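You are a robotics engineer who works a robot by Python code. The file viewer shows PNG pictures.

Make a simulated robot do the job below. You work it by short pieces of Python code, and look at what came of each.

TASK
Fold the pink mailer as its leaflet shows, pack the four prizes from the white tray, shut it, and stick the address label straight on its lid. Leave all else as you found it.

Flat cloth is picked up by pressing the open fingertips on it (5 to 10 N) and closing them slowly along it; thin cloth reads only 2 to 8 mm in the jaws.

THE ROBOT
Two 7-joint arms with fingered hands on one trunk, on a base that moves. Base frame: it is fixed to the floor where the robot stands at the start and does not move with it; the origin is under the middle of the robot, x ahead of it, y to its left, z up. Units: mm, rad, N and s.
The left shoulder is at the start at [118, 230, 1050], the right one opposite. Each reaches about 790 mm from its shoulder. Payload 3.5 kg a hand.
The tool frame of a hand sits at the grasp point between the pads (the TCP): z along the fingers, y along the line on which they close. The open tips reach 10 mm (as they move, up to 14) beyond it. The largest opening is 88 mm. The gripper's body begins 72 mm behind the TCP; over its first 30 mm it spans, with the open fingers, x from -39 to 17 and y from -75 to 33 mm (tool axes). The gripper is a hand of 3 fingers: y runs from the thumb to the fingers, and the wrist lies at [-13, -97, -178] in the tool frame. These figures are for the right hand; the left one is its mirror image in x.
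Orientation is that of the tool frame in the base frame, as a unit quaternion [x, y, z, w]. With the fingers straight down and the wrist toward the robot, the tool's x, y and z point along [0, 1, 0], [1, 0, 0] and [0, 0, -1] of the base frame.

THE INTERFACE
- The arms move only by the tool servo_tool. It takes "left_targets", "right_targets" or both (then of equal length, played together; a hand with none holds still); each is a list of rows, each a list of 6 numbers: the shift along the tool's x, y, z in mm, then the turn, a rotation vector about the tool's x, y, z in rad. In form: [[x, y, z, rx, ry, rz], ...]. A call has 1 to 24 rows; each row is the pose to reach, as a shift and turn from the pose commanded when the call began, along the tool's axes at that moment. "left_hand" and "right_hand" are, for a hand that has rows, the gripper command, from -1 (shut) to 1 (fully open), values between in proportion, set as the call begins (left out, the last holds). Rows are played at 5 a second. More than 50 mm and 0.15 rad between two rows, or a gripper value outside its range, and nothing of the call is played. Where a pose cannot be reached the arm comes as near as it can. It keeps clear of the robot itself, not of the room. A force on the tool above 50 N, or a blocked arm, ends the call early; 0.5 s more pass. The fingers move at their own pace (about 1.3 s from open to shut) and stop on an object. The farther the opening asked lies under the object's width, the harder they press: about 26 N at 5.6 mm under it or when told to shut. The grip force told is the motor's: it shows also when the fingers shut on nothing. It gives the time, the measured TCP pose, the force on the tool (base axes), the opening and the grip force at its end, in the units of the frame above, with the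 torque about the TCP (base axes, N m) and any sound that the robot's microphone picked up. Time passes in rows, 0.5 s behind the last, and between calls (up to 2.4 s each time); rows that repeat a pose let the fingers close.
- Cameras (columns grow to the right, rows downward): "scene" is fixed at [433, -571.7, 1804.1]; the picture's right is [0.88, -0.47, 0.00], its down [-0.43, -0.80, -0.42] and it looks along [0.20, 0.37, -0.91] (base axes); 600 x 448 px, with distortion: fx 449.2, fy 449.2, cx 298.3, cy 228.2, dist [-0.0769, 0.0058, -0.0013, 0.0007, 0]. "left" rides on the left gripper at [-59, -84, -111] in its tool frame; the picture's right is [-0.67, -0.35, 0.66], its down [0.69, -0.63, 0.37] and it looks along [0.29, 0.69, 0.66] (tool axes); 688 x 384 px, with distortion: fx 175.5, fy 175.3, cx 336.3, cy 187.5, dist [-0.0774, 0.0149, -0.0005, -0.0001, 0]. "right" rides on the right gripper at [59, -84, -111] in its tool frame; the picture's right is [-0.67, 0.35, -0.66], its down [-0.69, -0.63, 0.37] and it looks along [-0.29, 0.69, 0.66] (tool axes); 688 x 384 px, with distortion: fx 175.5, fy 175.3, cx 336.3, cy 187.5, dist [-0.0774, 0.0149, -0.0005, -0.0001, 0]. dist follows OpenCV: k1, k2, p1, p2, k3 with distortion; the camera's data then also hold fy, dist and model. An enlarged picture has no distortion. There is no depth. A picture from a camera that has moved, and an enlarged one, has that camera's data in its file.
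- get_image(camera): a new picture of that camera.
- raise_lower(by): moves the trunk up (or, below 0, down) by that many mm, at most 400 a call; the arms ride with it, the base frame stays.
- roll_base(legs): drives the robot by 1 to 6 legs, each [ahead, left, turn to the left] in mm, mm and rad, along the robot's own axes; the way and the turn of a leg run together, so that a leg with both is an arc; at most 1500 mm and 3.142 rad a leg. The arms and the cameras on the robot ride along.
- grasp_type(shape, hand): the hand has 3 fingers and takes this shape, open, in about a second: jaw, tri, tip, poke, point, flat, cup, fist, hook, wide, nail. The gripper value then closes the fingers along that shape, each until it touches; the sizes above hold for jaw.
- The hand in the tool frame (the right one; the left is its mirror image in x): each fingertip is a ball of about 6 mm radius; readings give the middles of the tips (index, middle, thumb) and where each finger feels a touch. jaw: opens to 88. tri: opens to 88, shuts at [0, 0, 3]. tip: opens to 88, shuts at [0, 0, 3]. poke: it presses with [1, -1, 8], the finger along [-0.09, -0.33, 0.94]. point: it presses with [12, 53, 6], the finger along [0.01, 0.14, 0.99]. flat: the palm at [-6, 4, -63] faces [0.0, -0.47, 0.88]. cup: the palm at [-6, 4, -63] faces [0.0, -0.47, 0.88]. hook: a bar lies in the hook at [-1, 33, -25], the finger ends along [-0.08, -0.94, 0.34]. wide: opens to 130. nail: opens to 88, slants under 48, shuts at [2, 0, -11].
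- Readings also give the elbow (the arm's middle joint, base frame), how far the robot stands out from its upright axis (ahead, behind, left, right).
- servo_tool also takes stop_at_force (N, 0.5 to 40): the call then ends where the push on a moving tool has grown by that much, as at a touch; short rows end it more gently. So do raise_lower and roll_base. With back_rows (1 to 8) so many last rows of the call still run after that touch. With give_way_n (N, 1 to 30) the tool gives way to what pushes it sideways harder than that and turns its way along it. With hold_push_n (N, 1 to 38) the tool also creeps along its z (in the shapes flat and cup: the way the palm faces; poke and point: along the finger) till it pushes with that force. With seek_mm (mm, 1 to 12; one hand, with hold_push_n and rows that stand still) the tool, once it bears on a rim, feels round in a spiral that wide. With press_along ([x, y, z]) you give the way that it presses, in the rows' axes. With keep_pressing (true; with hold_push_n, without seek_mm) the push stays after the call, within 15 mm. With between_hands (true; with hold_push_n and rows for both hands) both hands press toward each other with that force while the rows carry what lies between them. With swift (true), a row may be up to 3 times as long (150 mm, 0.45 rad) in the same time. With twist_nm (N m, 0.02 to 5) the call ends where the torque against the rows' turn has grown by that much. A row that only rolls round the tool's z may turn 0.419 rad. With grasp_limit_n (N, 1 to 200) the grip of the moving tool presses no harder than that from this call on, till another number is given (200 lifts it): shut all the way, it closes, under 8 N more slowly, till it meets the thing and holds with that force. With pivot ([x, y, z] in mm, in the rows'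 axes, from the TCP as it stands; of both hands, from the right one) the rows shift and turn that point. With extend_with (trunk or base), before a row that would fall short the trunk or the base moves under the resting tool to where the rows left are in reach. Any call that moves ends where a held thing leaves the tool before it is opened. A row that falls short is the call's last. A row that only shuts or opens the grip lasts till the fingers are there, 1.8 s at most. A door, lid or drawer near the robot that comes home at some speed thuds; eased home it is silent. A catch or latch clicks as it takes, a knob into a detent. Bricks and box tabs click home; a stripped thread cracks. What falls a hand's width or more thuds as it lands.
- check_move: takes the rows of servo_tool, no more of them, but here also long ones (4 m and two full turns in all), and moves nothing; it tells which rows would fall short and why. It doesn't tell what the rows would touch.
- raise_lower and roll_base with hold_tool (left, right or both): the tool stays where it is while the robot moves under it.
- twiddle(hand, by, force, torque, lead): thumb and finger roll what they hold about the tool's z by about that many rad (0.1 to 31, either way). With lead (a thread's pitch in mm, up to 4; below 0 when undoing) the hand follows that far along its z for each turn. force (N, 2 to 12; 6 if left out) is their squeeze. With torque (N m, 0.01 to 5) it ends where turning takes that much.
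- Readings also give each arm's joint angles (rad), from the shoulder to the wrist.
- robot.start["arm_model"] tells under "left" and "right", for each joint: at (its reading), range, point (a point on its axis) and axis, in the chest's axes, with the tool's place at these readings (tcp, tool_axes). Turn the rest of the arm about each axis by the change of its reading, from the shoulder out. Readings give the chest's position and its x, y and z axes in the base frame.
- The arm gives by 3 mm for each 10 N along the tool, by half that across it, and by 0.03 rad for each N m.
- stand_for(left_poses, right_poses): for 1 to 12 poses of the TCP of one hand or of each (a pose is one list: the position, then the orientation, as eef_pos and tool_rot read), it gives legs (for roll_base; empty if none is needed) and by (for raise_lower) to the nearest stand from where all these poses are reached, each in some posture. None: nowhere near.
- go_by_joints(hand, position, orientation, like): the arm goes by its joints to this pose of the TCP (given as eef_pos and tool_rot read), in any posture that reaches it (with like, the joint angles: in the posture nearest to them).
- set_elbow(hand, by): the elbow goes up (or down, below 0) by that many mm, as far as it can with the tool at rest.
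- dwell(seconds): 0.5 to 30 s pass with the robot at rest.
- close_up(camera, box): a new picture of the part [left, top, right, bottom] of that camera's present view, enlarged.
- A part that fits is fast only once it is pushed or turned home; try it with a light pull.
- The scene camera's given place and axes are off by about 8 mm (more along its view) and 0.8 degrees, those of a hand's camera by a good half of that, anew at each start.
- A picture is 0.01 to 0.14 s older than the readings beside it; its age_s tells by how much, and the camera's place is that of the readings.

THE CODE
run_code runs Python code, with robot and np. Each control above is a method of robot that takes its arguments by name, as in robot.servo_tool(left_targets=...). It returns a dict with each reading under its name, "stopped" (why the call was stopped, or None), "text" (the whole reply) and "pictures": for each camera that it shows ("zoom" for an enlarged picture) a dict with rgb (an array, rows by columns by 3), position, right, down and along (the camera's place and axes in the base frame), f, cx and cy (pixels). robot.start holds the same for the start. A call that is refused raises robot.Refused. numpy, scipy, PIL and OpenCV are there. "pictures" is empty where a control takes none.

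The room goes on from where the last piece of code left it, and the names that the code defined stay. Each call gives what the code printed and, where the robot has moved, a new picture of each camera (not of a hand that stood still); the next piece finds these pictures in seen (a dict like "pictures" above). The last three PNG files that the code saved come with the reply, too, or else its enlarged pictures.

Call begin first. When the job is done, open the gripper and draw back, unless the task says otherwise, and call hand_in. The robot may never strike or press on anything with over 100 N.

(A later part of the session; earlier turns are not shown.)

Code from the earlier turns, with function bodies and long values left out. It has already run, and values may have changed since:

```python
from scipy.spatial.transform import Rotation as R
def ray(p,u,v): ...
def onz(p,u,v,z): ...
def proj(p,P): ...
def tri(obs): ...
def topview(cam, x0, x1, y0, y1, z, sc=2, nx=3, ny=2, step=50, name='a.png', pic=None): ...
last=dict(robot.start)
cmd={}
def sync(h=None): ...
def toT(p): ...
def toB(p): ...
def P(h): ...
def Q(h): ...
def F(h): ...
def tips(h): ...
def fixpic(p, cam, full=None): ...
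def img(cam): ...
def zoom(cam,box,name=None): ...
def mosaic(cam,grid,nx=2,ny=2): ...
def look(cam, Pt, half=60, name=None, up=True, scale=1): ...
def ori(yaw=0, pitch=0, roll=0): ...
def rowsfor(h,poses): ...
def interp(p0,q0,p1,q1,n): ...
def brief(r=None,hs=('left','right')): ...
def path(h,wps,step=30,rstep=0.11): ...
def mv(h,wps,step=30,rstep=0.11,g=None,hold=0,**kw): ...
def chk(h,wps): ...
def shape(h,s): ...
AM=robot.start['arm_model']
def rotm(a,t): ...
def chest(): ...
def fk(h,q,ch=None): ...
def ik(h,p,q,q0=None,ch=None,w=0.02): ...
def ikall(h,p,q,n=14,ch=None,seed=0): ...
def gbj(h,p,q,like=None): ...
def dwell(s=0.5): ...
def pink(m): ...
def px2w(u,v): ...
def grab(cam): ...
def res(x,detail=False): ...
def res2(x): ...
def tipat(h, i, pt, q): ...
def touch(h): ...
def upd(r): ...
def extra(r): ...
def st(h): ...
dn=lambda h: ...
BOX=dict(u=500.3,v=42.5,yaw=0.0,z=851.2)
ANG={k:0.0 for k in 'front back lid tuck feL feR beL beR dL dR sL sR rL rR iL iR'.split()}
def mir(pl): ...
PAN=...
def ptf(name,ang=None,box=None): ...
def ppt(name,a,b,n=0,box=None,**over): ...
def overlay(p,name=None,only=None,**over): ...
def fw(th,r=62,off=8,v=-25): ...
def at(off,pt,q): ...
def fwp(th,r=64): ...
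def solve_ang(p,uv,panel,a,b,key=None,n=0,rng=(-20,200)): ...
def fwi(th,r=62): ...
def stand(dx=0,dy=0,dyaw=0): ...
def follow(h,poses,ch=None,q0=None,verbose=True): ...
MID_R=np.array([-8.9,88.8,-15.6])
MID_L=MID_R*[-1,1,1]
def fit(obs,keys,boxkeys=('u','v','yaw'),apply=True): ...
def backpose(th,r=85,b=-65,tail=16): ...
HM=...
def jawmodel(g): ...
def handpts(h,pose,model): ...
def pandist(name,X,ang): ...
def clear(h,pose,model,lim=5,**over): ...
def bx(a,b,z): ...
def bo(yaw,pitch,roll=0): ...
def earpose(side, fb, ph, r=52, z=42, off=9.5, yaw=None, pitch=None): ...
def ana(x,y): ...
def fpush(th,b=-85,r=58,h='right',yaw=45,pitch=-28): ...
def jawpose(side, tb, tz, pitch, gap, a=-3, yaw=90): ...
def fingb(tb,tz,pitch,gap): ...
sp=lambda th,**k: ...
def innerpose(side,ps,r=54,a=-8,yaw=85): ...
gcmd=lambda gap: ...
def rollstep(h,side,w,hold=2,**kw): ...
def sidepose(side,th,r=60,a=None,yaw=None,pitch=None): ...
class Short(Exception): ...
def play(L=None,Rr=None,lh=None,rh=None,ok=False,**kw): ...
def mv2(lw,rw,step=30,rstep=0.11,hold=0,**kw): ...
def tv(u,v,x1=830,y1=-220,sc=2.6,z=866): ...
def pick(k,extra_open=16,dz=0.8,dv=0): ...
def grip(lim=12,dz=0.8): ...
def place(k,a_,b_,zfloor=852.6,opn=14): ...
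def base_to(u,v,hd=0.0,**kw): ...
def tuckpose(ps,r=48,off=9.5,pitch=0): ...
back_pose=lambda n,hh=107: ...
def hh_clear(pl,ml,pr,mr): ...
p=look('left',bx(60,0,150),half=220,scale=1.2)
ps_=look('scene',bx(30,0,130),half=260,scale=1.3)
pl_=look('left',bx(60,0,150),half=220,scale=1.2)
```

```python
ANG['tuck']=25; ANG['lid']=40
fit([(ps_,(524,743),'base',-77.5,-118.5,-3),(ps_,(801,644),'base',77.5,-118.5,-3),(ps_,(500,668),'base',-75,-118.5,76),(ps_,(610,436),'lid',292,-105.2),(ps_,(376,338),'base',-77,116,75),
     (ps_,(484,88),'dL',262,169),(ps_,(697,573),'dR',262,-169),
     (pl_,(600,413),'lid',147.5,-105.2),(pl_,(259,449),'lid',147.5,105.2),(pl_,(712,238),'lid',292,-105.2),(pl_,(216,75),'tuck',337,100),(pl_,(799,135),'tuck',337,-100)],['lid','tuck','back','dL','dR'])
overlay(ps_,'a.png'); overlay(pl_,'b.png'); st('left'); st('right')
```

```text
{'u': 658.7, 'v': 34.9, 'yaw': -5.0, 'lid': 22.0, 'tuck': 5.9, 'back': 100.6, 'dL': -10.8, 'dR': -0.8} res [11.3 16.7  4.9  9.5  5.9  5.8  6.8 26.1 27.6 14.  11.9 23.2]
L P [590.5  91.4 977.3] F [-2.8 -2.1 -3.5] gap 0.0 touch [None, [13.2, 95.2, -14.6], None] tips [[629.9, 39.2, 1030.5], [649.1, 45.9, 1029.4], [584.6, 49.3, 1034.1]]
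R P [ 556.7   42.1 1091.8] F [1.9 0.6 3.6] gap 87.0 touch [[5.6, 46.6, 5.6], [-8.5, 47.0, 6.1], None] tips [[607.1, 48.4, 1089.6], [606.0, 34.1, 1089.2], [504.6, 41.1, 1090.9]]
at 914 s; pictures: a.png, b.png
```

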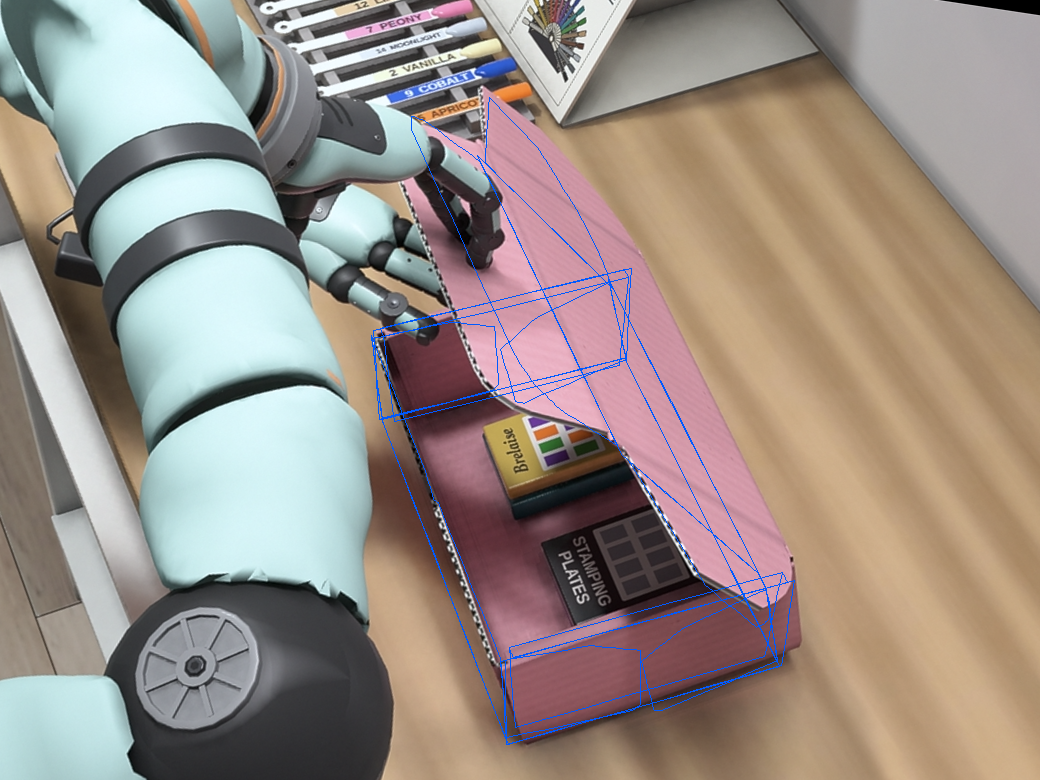

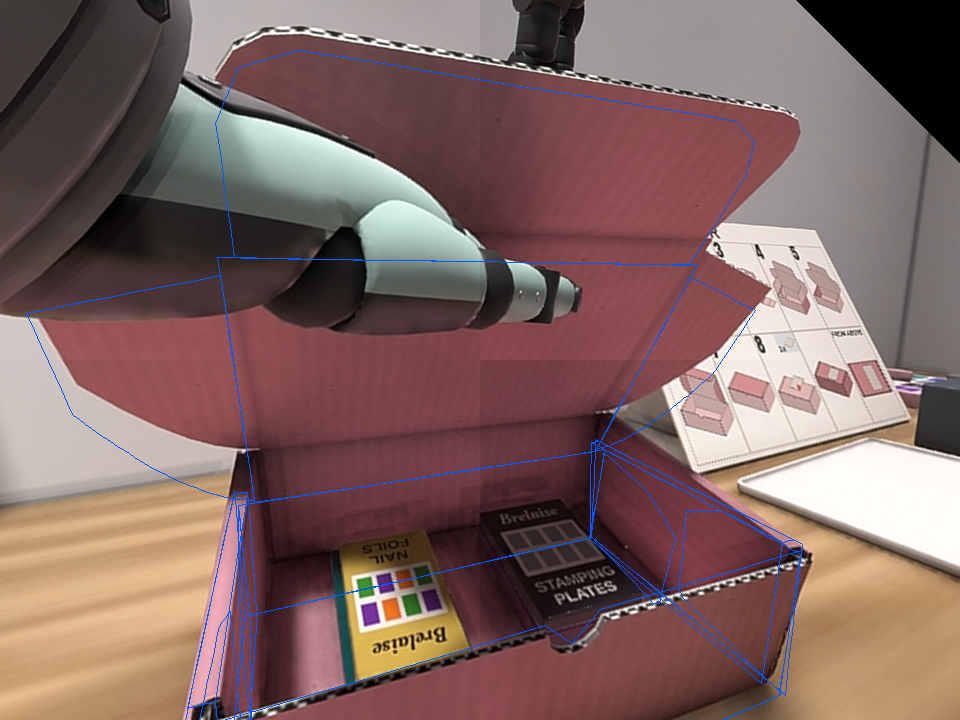

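```python
ANG.update(back=91,dL=0,dR=0,tuck=20,lid=25)
fit([(ps_,(524,743),'base',-77.5,-118.5,-3),(ps_,(801,644),'base',77.5,-118.5,-3),(ps_,(500,668),'base',-75,-118.5,76),(ps_,(610,436),'lid',292,-105.2),(ps_,(376,338),'base',-77,116,75),
     (ps_,(484,88),'dL',262,169),(ps_,(697,573),'dR',262,-169),
     (pl_,(600,413),'lid',147.5,-105.2),(pl_,(259,449),'lid',147.5,105.2),(pl_,(712,238),'lid',292,-105.2),(pl_,(216,75),'tuck',337,100),(pl_,(799,135),'tuck',337,-100)],['lid','tuck'],('u','v','yaw','z','pitch','roll'))
overlay(pl_,'b.png')
q=cmd['right'][1]
mv('right',[np.array([564,43,1102.]),np.array([574,43,1113.]),np.array([585,43,1122.]),np.array([600,43,1135.])],step=3,hold=2)
st('left'); st('right')
ps_=look('scene',np.array([680,36,980.]),half=260,scale=1.3,name='a.png')
```

```text
{'u': 669.7, 'v': 31.2, 'yaw': -6.9, 'z': 864.3, 'pitch': -10.7, 'roll': 0.2, 'lid': 27.2, 'tuck': 12.2} res [4.5 3.8 1.2 1.5 3.3 3.4 1.6 1.2 2.  3.7 0.4 7. ]
L P [591.4  91.3 980.3] F [0.5 0.4 0.1] gap 0.0 touch None tips [[631.0, 39.9, 1034.0], [650.2, 47.0, 1034.3], [585.6, 49.6, 1037.4]]
R P [ 599.2   41.5 1133.5] F [-0.5 -0.   0. ] gap 88.0 touch None tips [[648.2, 46.6, 1131.4], [648.9, 32.8, 1130.5], [547.1, 40.7, 1132.9]]
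at 919 s; pictures: scene, right, b.png, a.png
```

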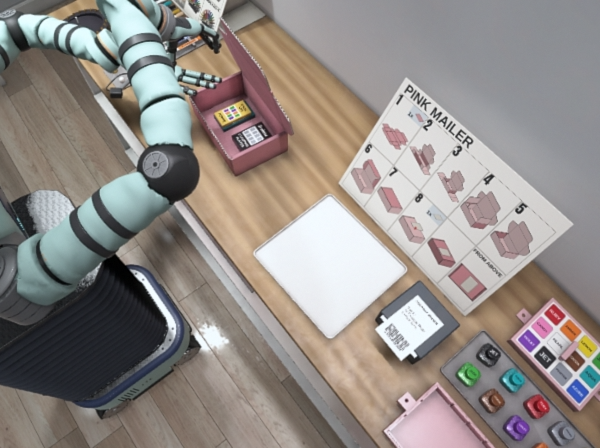

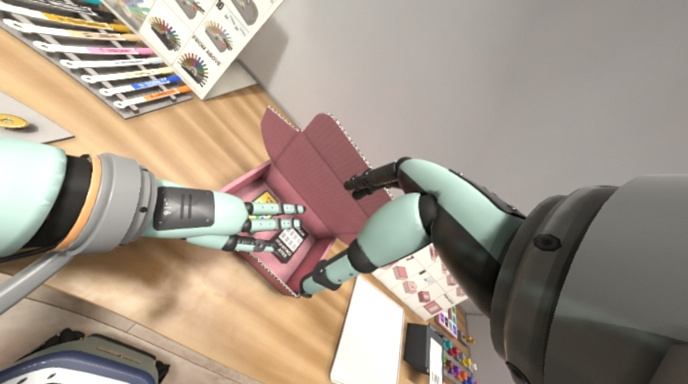

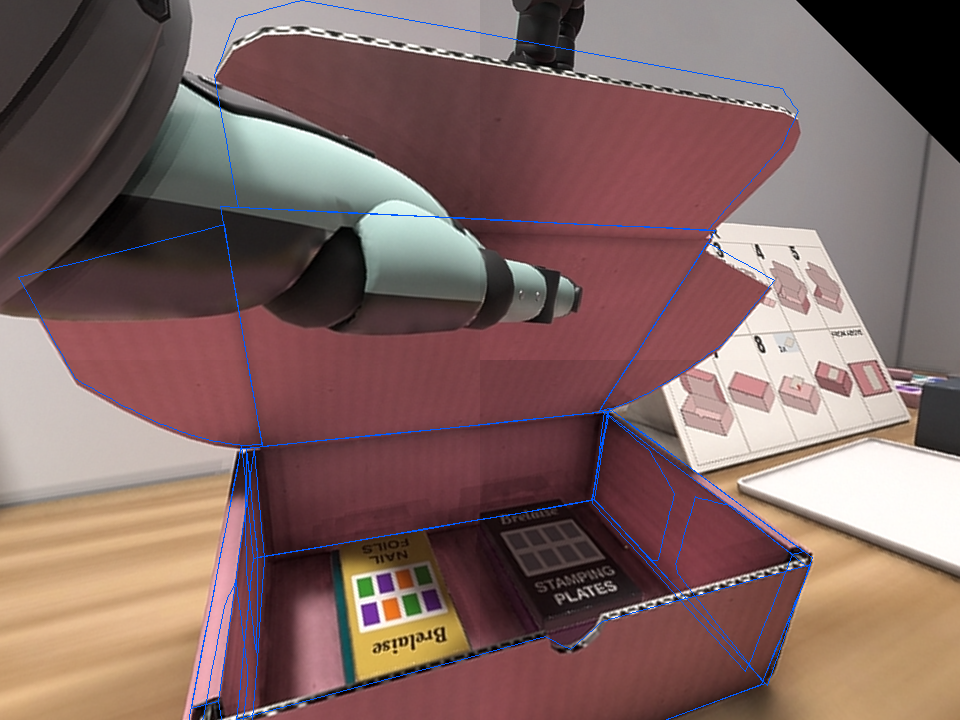

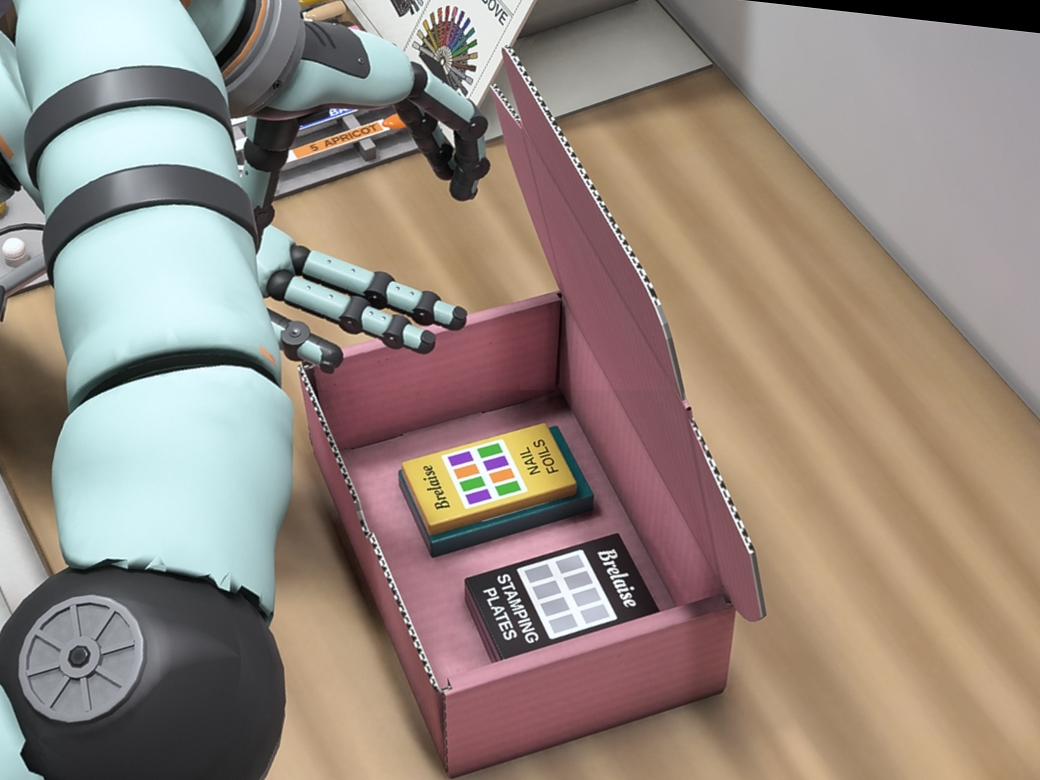

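```python
mv2([(np.array([440,220,1060.]),ori(-50,5))],[(np.array([470,-130,1130.]),ori(25,10))])
BOX.update(z=852.3,pitch=0,roll=0); ANG.update(lid=3,tuck=3,back=88)
fit([(ps_,(450,777),'base',-77.5,-118.5,-3),(ps_,(725,690),'base',77.5,-118.5,-3),(ps_,(445,692),'base',-75,-118.5,76),(ps_,(688,406),'lid',292,-105.2),(ps_,(302,365),'base',-77,116,75),
     (ps_,(492,88),'dL',262,169),(ps_,(750,552),'dR',262,-169),(ps_,(560,296),'lid',147.5,105.2),(ps_,(657,305),'tuck',358.5,-78)],['lid','tuck'])
p=look('scene',bx(30,0,130),half=260,scale=1.3); overlay(p,'a.png')
p=look('right',bx(30,0,130),half=260,scale=1.2); overlay(p,'b.png')
```

```text
{'u': 669.5, 'v': 29.9, 'yaw': -6.3, 'lid': 14.2, 'tuck': -0.8} res [ 5.4  3.8  1.4  1.7  3.5  2.4  3.   7.3 15.5]
at 922 s; pictures: scene, right, left, a.png, b.png
```

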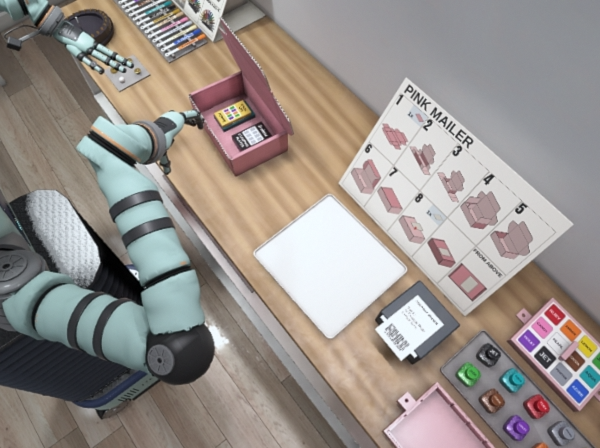

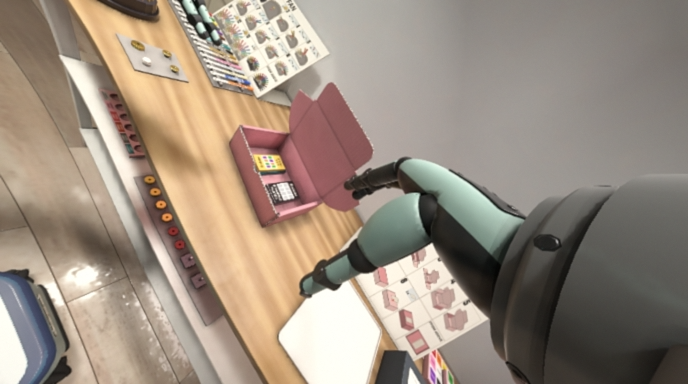

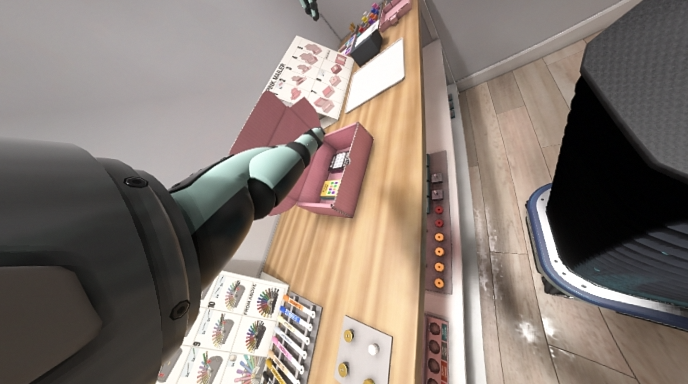

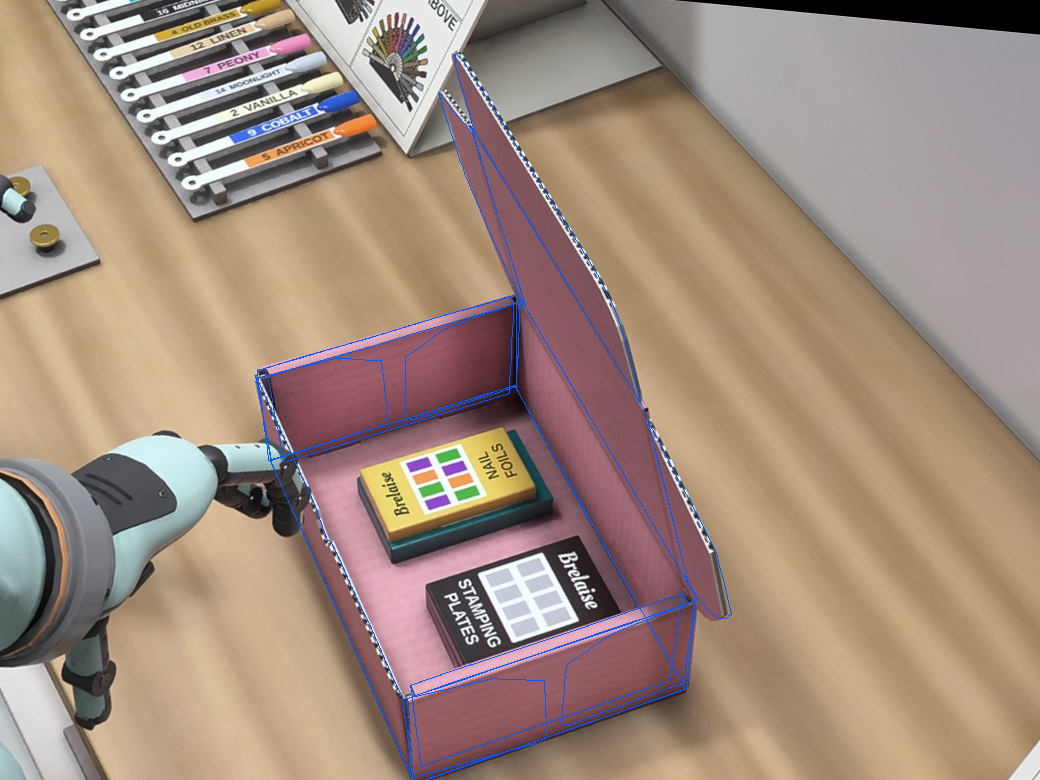

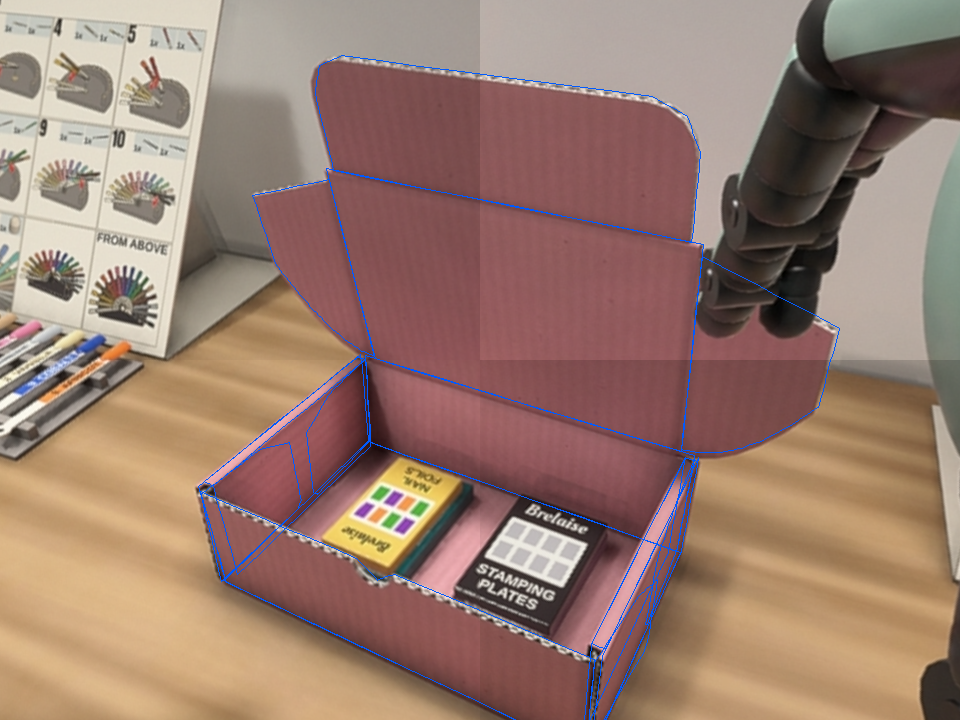

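```python
gp=lambda dz: (ppt('front',-74.5-58,-28,-1.5)+[0,0,dz],bo(0,5))
print(clear('right',gp(0),jawmodel(36),5))
mv('right',[gp(70)],g=gcmd(36)); mv('right',[gp(0)],step=12,stop_at_force=6); st('right')
mv('right',[None],g=-1,hold=7,grasp_limit_n=16); st('right')
p0,q0=cmd['right']
new={**BOX,'u':585.,'v':30.,'yaw':0.}
Rz=R.from_euler('z',new['yaw']-BOX['yaw'],degrees=True)
p1=np.array([new['u'],new['v'],0])+Rz.apply(p0-[BOX['u'],BOX['v'],0])
mv('right',[(p1,Rz*q0)],step=6,hold=2); st('right'); print(last['text'][-300:] if 'text' in last else '')
BOX.update(new)
p=look('scene',bx(30,0,130),half=260,scale=1.3); overlay(p,'a.png')
```

```text
[]
R P [588.    8.4 909.2] F [-0.1  0.4  0.5] gap 35.7 touch None tips [[612.8, 10.5, 907.3], [610.7, -3.2, 908.1], [564.3, 10.7, 905.3]]
R P [587.7   9.  909.4] F [-0.5  0.5 -0.7] gap 2.5 touch [[5.6, 1.4, 2.6], [-8.5, 1.3, 2.9], [0.6, -1.5, 2.7]] tips [[593.5, 13.6, 907.8], [590.8, 0.4, 907.0], [582.2, 10.8, 906.4]]
R P [505.7   0.4 910.5] F [ 0.6 -0.5 -0.3] gap 1.3 touch [[5.3, 1.8, 2.2], [-8.0, -0.9, 3.4], [0.6, -1.3, 1.5]] tips [[511.0, 5.5, 908.8], [507.7, -9.1, 907.0], [500.0, 1.6, 907.5]]
rn about the tool's z of: [0.349, -3.142]
trunk travel left (down, up): [-200.0, 255.0]
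robot x, y, heading: [27.1, 36.6, 0.179]
stands out: [506.0, 263.0, 582.0, 389.0]
chest position: [51.8, 43.3, 1122.0]
chest axes: [[0.9696, 0.1725, -0.1734], [-0.1753, 0.9845, -0.0009], [0.1705, 0.0312, 0.9849]]
at 935 s; pictures: scene, right, a.png
```

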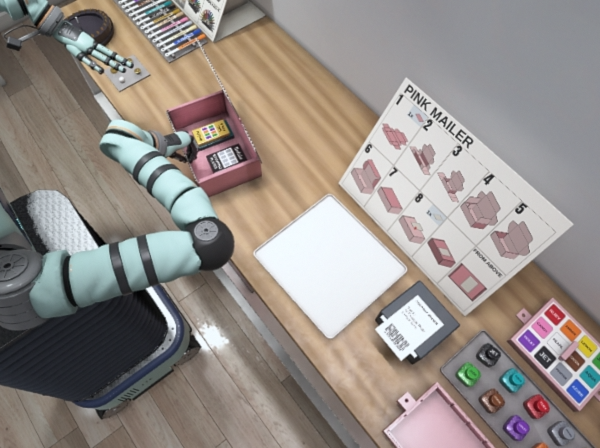

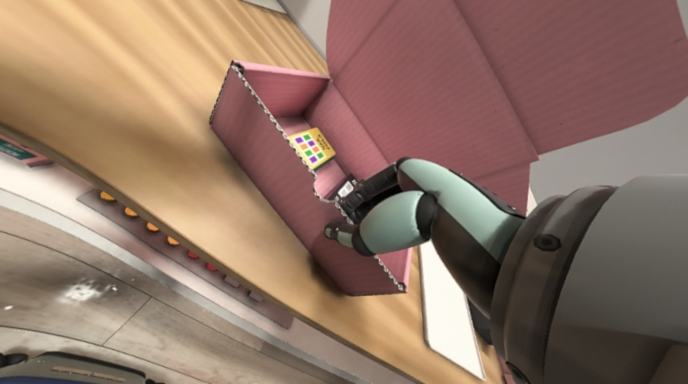

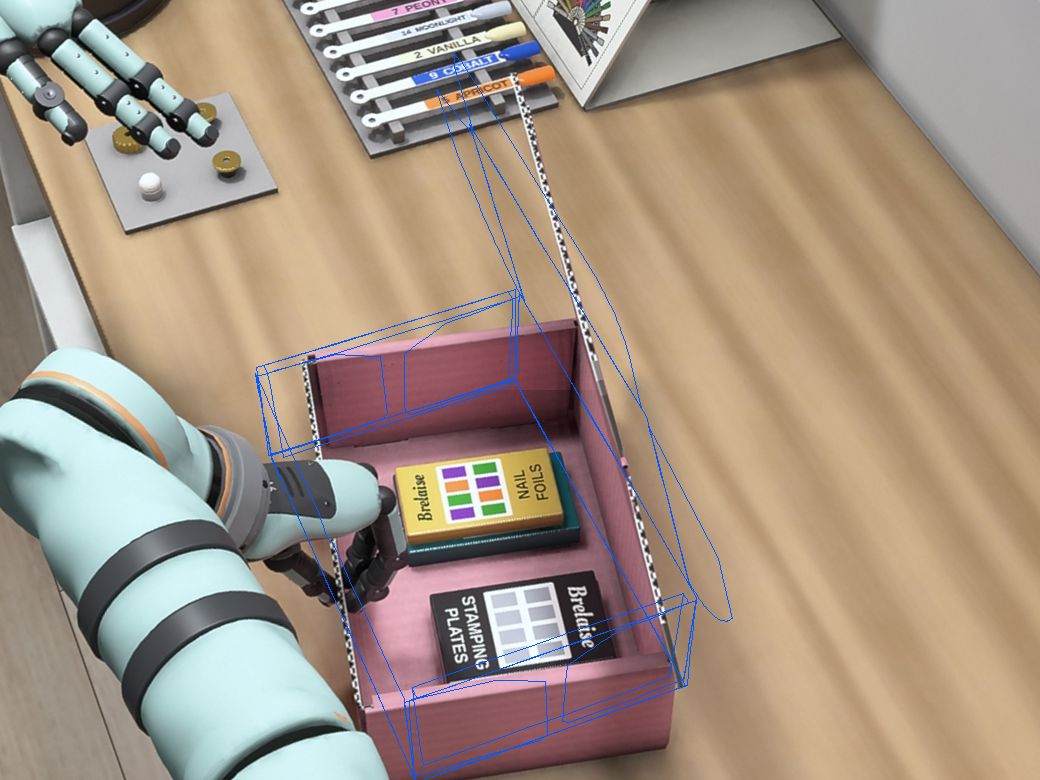

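```python
p0,q0=cmd['right']
mv('right',[p0+[0,-30,0]],step=5,hold=2); st('right')
ps_=look('scene',np.array([615,10,980.]),half=260,scale=1.3,name='a.png')
```

```text
R P [504.5 -29.5 910.6] F [-0.4 -0.1  0.3] gap 2.1 touch [[5.5, 1.5, 0.1], [-6.3, -1.3, 2.9], [1.1, -3.1, 1.8]] tips [[508.7, -24.7, 909.1], [506.8, -35.4, 907.6], [497.1, -28.3, 908.3]]
at 936 s; pictures: scene, right, a.png
```

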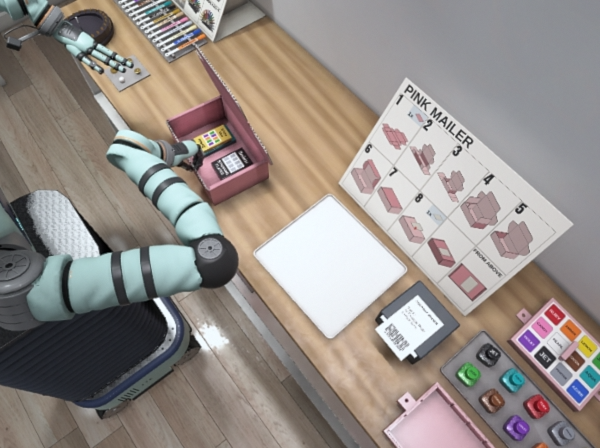

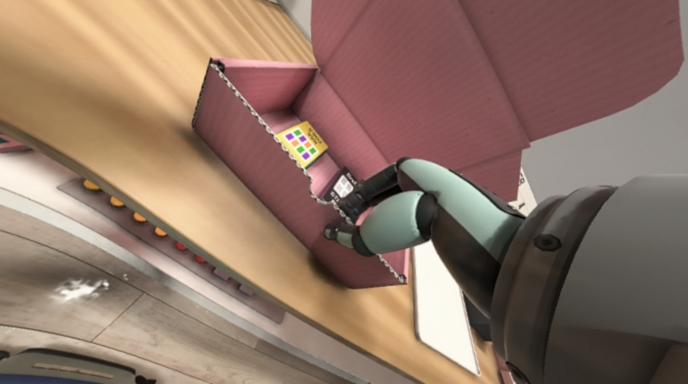

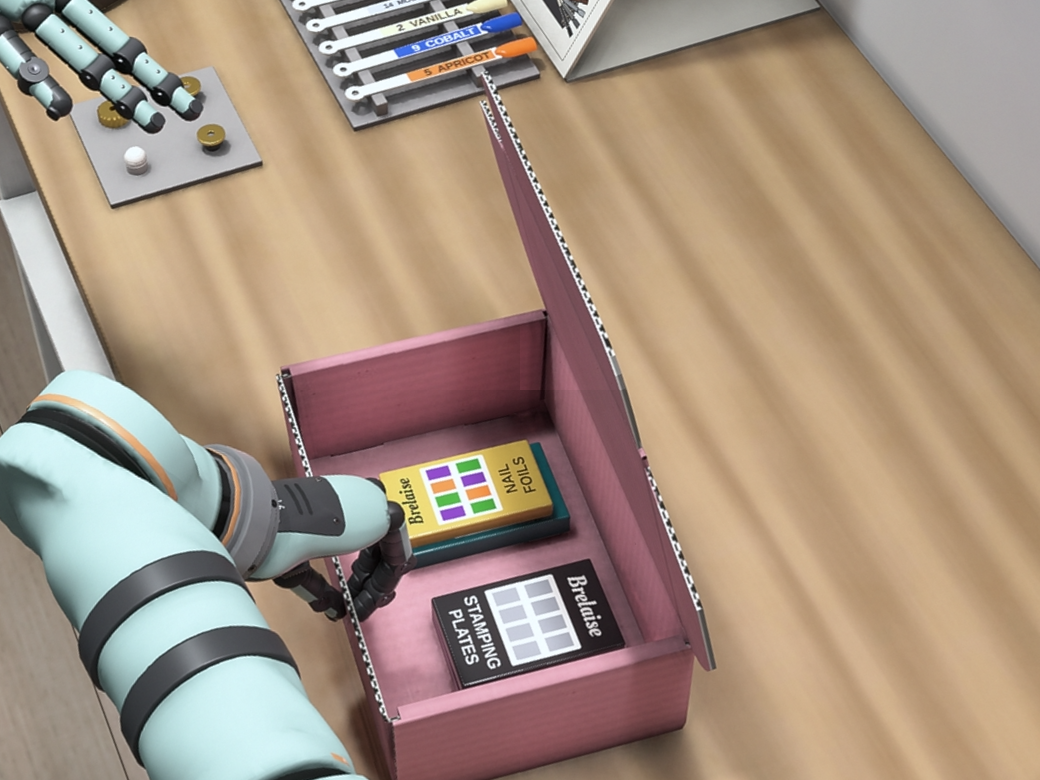

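```python
fit([(ps_,(685,727),'base',77.5,-118.5,-3),(ps_,(393,722),'base',-75,-118.5,76),(ps_,(644,455),'lid',292,-105.2),(ps_,(281,372),'base',-77,116,75),
     (ps_,(483,101),'dL',262,169),(ps_,(700,610),'dR',262,-169),(ps_,(545,315),'lid',147.5,105.2)],['lid'])
dv=np.radians(BOX['yaw'])*150
print(dv)
p0,q0=cmd['right']
mv('right',[p0+[0,dv,0]],step=4,hold=2); st('right')
mv('right',[None],g=gcmd(36),hold=4); mv('right',[cmd['right'][0]+[0,0,70]],step=15)
mv('right',[(np.array([440,-150,1110.]),ori(25,10))])
ps_=look('scene',np.array([615,10,980.]),half=260,scale=1.3,name='a.png')
pr_=look('right',np.array([615,10,980.]),half=260,scale=1.2,name='b.png')
```

```text
{'u': 582.6, 'v': -4.4, 'yaw': -6.2, 'lid': 13.2} res [1.4 1.1 0.1 4.5 2.3 2.3 5.6]
-16.160464682983896
R P [505.7 -46.3 911.4] F [ 0.1 -0.  -0.5] gap 1.9 touch [[5.1, -0.2, 0.8], [-7.6, -0.6, 2.8], [1.0, -2.4, 2.2]] tips [[509.9, -41.5, 910.0], [508.9, -52.7, 908.5], [498.2, -45.2, 909.1]]
at 943 s; pictures: scene, right, a.png, b.png
```

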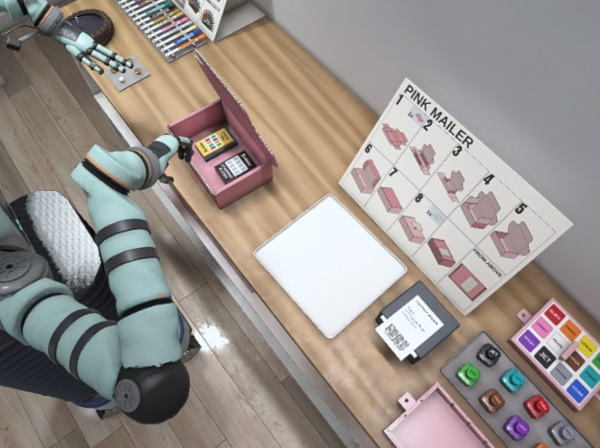

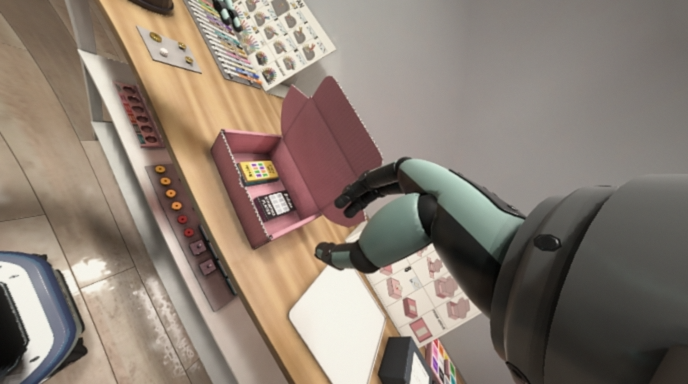

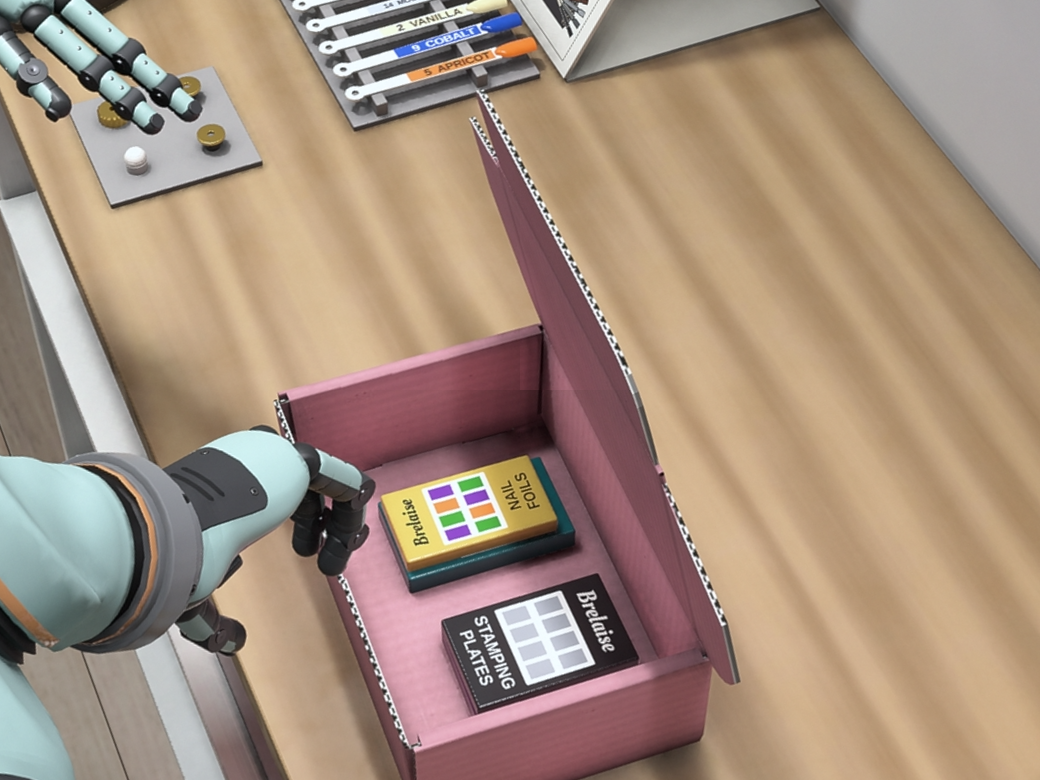

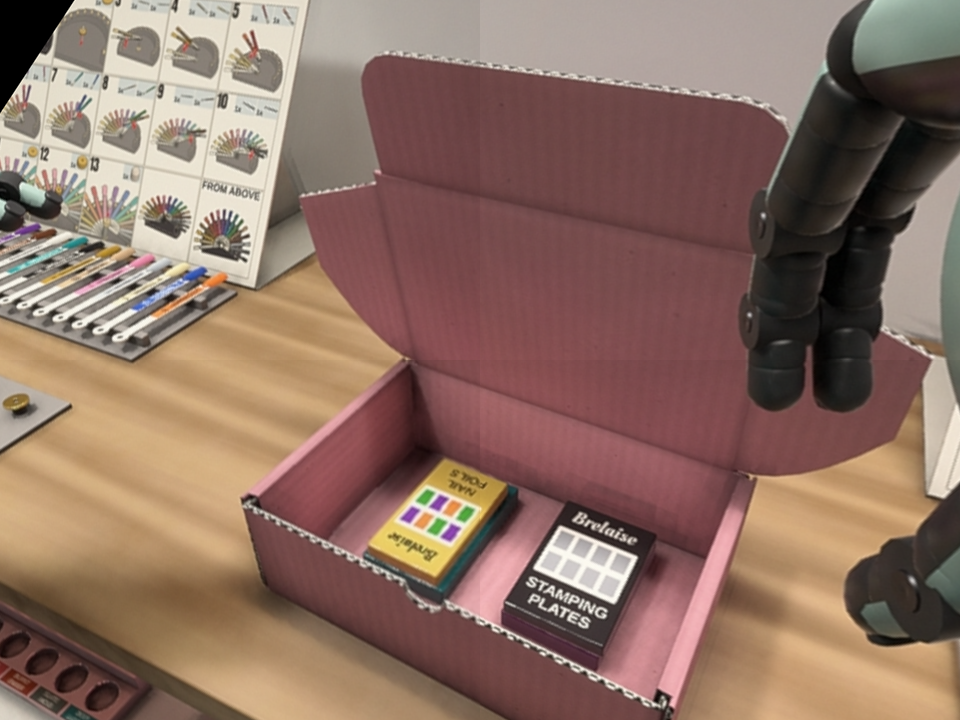

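```python
fit([(ps_,(702,738),'base',77.5,-118.5,-3),(ps_,(414,749),'base',-75,-118.5,76),(ps_,(660,472),'lid',292,-105.2),(ps_,(279,398),'base',-77,116,75),
     (ps_,(471,119),'dL',262,169),(ps_,(724,625),'dR',262,-169),(ps_,(541,328),'lid',147.5,105.2),
     (pr_,(376,173),'lid',292,105.2),(pr_,(301,196),'dL',262,169),(pr_,(932,358),'dR',262,-169),(pr_,(410,362),'lid',147.5,105.2),(pr_,(744,474),'lid',147.5,-105.2),(pr_,(266,585),'base',-77.5,118.5,-3),(pr_,(380,55),'tuck',358.5,78)],['lid','tuck'])
overlay(pr_,'b.png')
def tpinch(th,ps,pitch,r=50,b=0):
    q=bo(0,pitch); return at(np.array([0,0,3.]),ppt('tuck',292+r,b,-1.5,lid=th,tuck=ps),q)
th0=ANG['lid']
TP=[(th0,0,30),(th0+3,8,52),(th0,25,65),(th0-6,45,70),(th0-12,70,74),(th0-18,90,78),(th0-20,103,82)]
follow('right',[tpinch(*t) for t in TP])
for t in TP: print(t,tpinch(*t)[0].round(),clear('right',tpinch(*t),jawmodel(3),4,lid=t[0],tuck=t[1]))
print(np.array(AM['right']['range']))
```

```text
{'u': 581.8, 'v': -18.3, 'yaw': -3.6, 'lid': 13.9, 'tuck': 5.9} res [2.9 0.6 0.7 4.2 0.7 1.7 7.7 1.8 2.3 0.9 4.9 5.6 6.1 1.8]
  e 0.000 [ 1.67  0.79 -1.03  1.92  1.22 -2.03  2.06] elbow [ 401. -299. 1162.]
  e 0.000 [ 1.57  0.78 -1.17  2.12  0.78 -2.15  2.27] elbow [ 400. -306. 1131.]
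  e 0.000 [ 1.54  0.77 -1.31  2.13  0.48 -2.19  2.37] elbow [ 400. -306. 1116.]
  e 0.000 [ 1.54  0.76 -1.39  2.09  0.36 -2.19  2.42] elbow [ 400. -304. 1112.]
  e 0.000 [ 1.52  0.74 -1.45  2.04  0.25 -2.18  2.47] elbow [ 400. -301. 1104.]
  e 0.000 [ 1.51  0.72 -1.52  1.95  0.15 -2.17  2.53] elbow [ 401. -296. 1097.]
  e 0.000 [ 1.49  0.7  -1.56  1.89  0.06 -2.18  2.59] elbow [ 401. -292. 1087.]
(13.892916504159242, 0, 30) [ 619.  -21. 1118.] ['mid2-tuck:-1', 'idx2-tuck:-1', 'th2-tuck:-0']
(16.892916504159242, 8, 52) [ 601.  -20. 1113.] ['mid2-tuck:-1', 'idx2-tuck:-1', 'th2-tuck:-1']
(13.892916504159242, 25, 65) [ 598.  -19. 1109.] ['mid2-tuck:-1', 'idx2-tuck:-1', 'th2-tuck:-1']
(7.892916504159242, 45, 70) [ 603.  -20. 1103.] ['mid2-tuck:-1', 'idx2-tuck:-1', 'th2-tuck:-0']
(1.892916504159242, 70, 74) [ 610.  -20. 1089.] ['mid2-tuck:-0', 'idx2-tuck:-0', 'th2-tuck:-0']
(-4.107083495840758, 90, 78) [ 622.  -21. 1076.] ['mid2-tuck:-0', 'idx2-tuck:-0', 'th2-tuck:-0']
(-6.107083495840758, 103, 82) [ 626.  -21. 1066.] ['mid2-tuck:-0', 'idx2-tuck:-0', 'th2-tuck:-1']
[[-1.15  2.97]
 [-0.4   2.57]
 [-2.57  2.57]
 [ 0.03  2.51]
 [-2.86  2.86]
 [-2.86  2.86]
 [-3.    3.  ]]
at 943 s; pictures: b.png
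```

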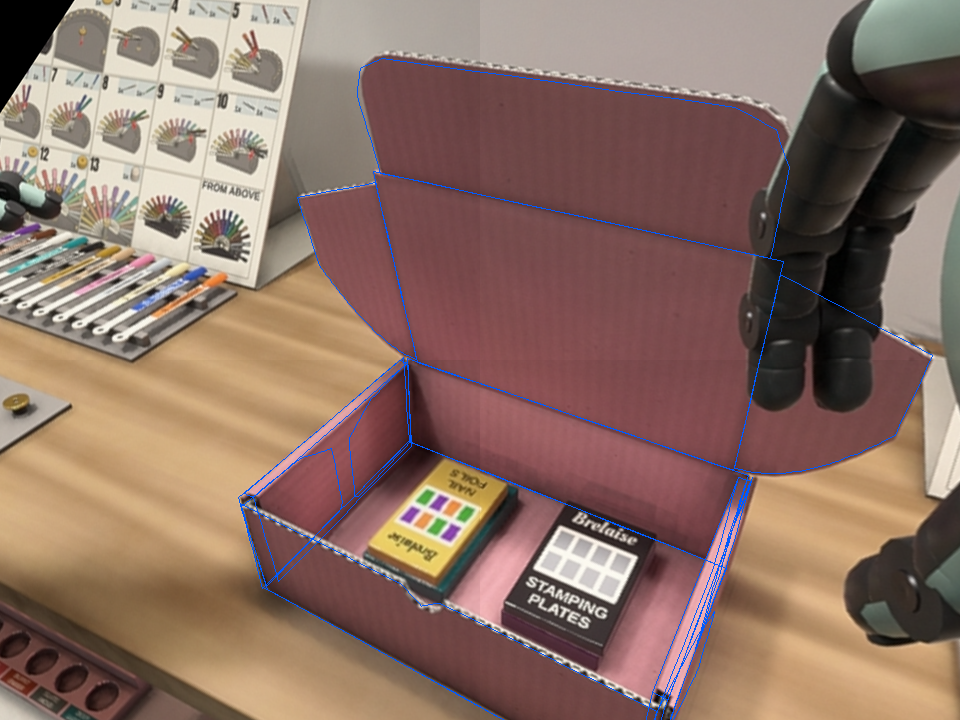

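```python
ANG['tuck']=0
def holdpose(h,yaw,pitch,a=8,b=40,dz=0):
    s=1 if h=='left' else -1
    return at(MID_L if s>0 else MID_R,bx(a,s*b,23+6.3+dz),bo(-s*yaw,pitch))
for yaw in (60,70,80):
  for pitch in (-10,-15,-20):
    hp=holdpose('left',yaw,pitch)
    x,e=ik('left',*hp)
    print(yaw,pitch,round(e,3),x.round(2),set(sum([clear('left',hp,HM['flat'],14,lid=t[0],tuck=t[1]) for t in TP],[])),min(hh_clear(hp,HM['flat'],tpinch(*t),jawmodel(3)) for t in TP))
r=chk('right',[tpinch(*t) for t in TP])
```

```text
60 -10 0.0 [ 1.41  0.84 -1.21  1.69  1.78 -1.23  0.36] {'palm-iL:8', 'mid-iL:11', 'palm-sL:13', 'palm-rL:7', 'th1-front:14', 'mid-rL:12'} (np.float64(25.2), 'th1', 'cam')
60 -15 0.0 [ 1.48  0.8  -1.24  1.64  1.85 -1.34  0.4 ] set() (np.float64(17.8), 'th1', 'cam')
60 -20 0.0 [ 1.54  0.76 -1.27  1.58  1.93 -1.44  0.43] set() (np.float64(11.3), 'th1', 'cam')
70 -10 0.0 [ 1.4   0.81 -1.17  1.58  1.92 -1.28  0.07] {'th1-rL:8', 'palm-iL:6', 'palm-sL:10', 'mid-rL:8', 'palm-rL:4', 'idx-iL:12', 'th1-iL:9', 'th2-iL:12', 'mid-iL:8', 'th2-rL:13', 'idx-rL:13'} (np.float64(36.7), 'th1', 'cam')
70 -15 0.0 [ 1.46  0.78 -1.2   1.54  1.96 -1.38  0.13] {'palm-iL:13', 'palm-rL:12'} (np.float64(29.5), 'th1', 'cam')
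70 -20 0.001 [ 1.52  0.74 -1.24  1.49  2.   -1.48  0.18] set() (np.float64(23.0), 'th1', 'cam')
80 -10 0.001 [ 1.39  0.76 -1.12  1.44  2.04 -1.38 -0.19] {'th2-rL:6', 'mid-iL:6', 'idx-rL:8', 'idx-iL:7', 'th1-feL:11', 'th1-rL:3', 'th2-sL:12', 'mid-rL:6', 'th1-iL:4', 'palm-iL:5', 'th2-iL:6', 'palm-rL:3', 'palm-sL:8', 'mid-sL:14', 'th1-sL:9'} (np.float64(47.3), 'th1', 'cam')
80 -15 0.001 [ 1.45  0.73 -1.16  1.41  2.06 -1.46 -0.12] {'th1-rL:10', 'mid-rL:13', 'th1-iL:12', 'th2-iL:14', 'palm-iL:12', 'mid-iL:13', 'palm-rL:10', 'th2-rL:14'} (np.float64(40.4), 'th1', 'cam')
80 -20 0.001 [ 1.51  0.7  -1.2   1.38  2.07 -1.55 -0.05] {'wrist-dL:12'} (np.float64(33.9), 'th1', 'cam')
every row is in reach
right fingertips at the last pose, as now bent (base frame): [[626.0, 89.0, 1087.0], [628.0, 75.0, 1087.0], [619.0, 83.0, 1039.0]]
at 943 s; pictures: scene
```

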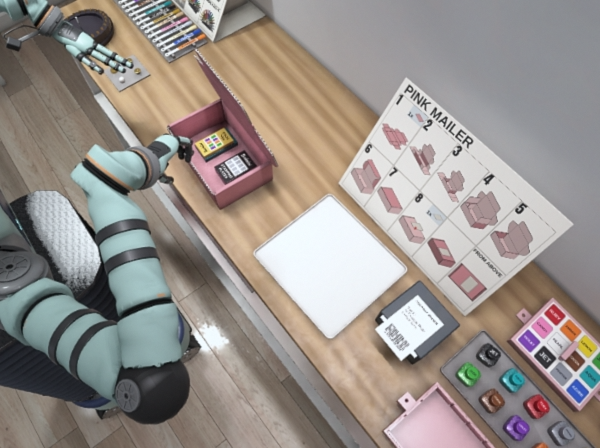

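```python
hp=holdpose('left',72,-18)
print(clear('left',(hp[0]+[-20,0,90],hp[1]),HM['flat'],14))
mv('left',[(hp[0]+[-40,20,110],hp[1])]); mv('left',[(hp[0]+[0,0,12],hp[1])],step=20)
mv('left',[(hp[0]+[0,0,-8],hp[1])],step=4,stop_at_force=4); st('left')
p0,q0=tpinch(th0,0,28); d=ppt('tuck',358,0)-ppt('tuck',318,0)
mv('right',[(np.array([520,-60,1180.]),bo(0,25))],g=gcmd(40)); mv('right',[(p0+d*1.1,q0)]); mv('right',[(p0,q0)],step=10,stop_at_force=4); st('right')
mv('left',[None],hold=12,hold_push_n=12,keep_pressing=True,press_along=dn('left')); st('left')
ps_=look('scene',bx(30,0,150),half=260,scale=1.3); overlay(ps_,'a.png')
pl_=look('left',bx(40,0,200),half=200,scale=1.2); overlay(pl_,'b.png')
```

```text
[]
STOPPED stopped in row 5 (left hand): the force on the tool changed by as much as was asked; the commanded pose now li
L P [563.9 106.3 891.5] F [ 0.3 -0.2  0.6] gap 0.0 touch [None, [9.9, 91.2, -11.6], None] tips [[575.7, 23.0, 886.0], [595.4, 20.3, 881.6], [545.3, 42.3, 915.7]]
R P [ 616.9  -20.4 1119.9] F [ 0.1  0.1 -0.3] gap 39.1 touch None tips [[641.7, -16.7, 1129.9], [640.1, -31.3, 1129.8], [594.8, -19.1, 1105.8]]
L P [563.4 106.2 886.7] F [ 0.   2.6 12.4] gap 0.0 touch [None, [8.8, 91.4, -14.1], None] tips [[575.3, 22.8, 883.8], [594.5, 19.6, 878.7], [544.8, 42.9, 912.7]]
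at 958 s; pictures: scene, right, left, a.png, b.png
```

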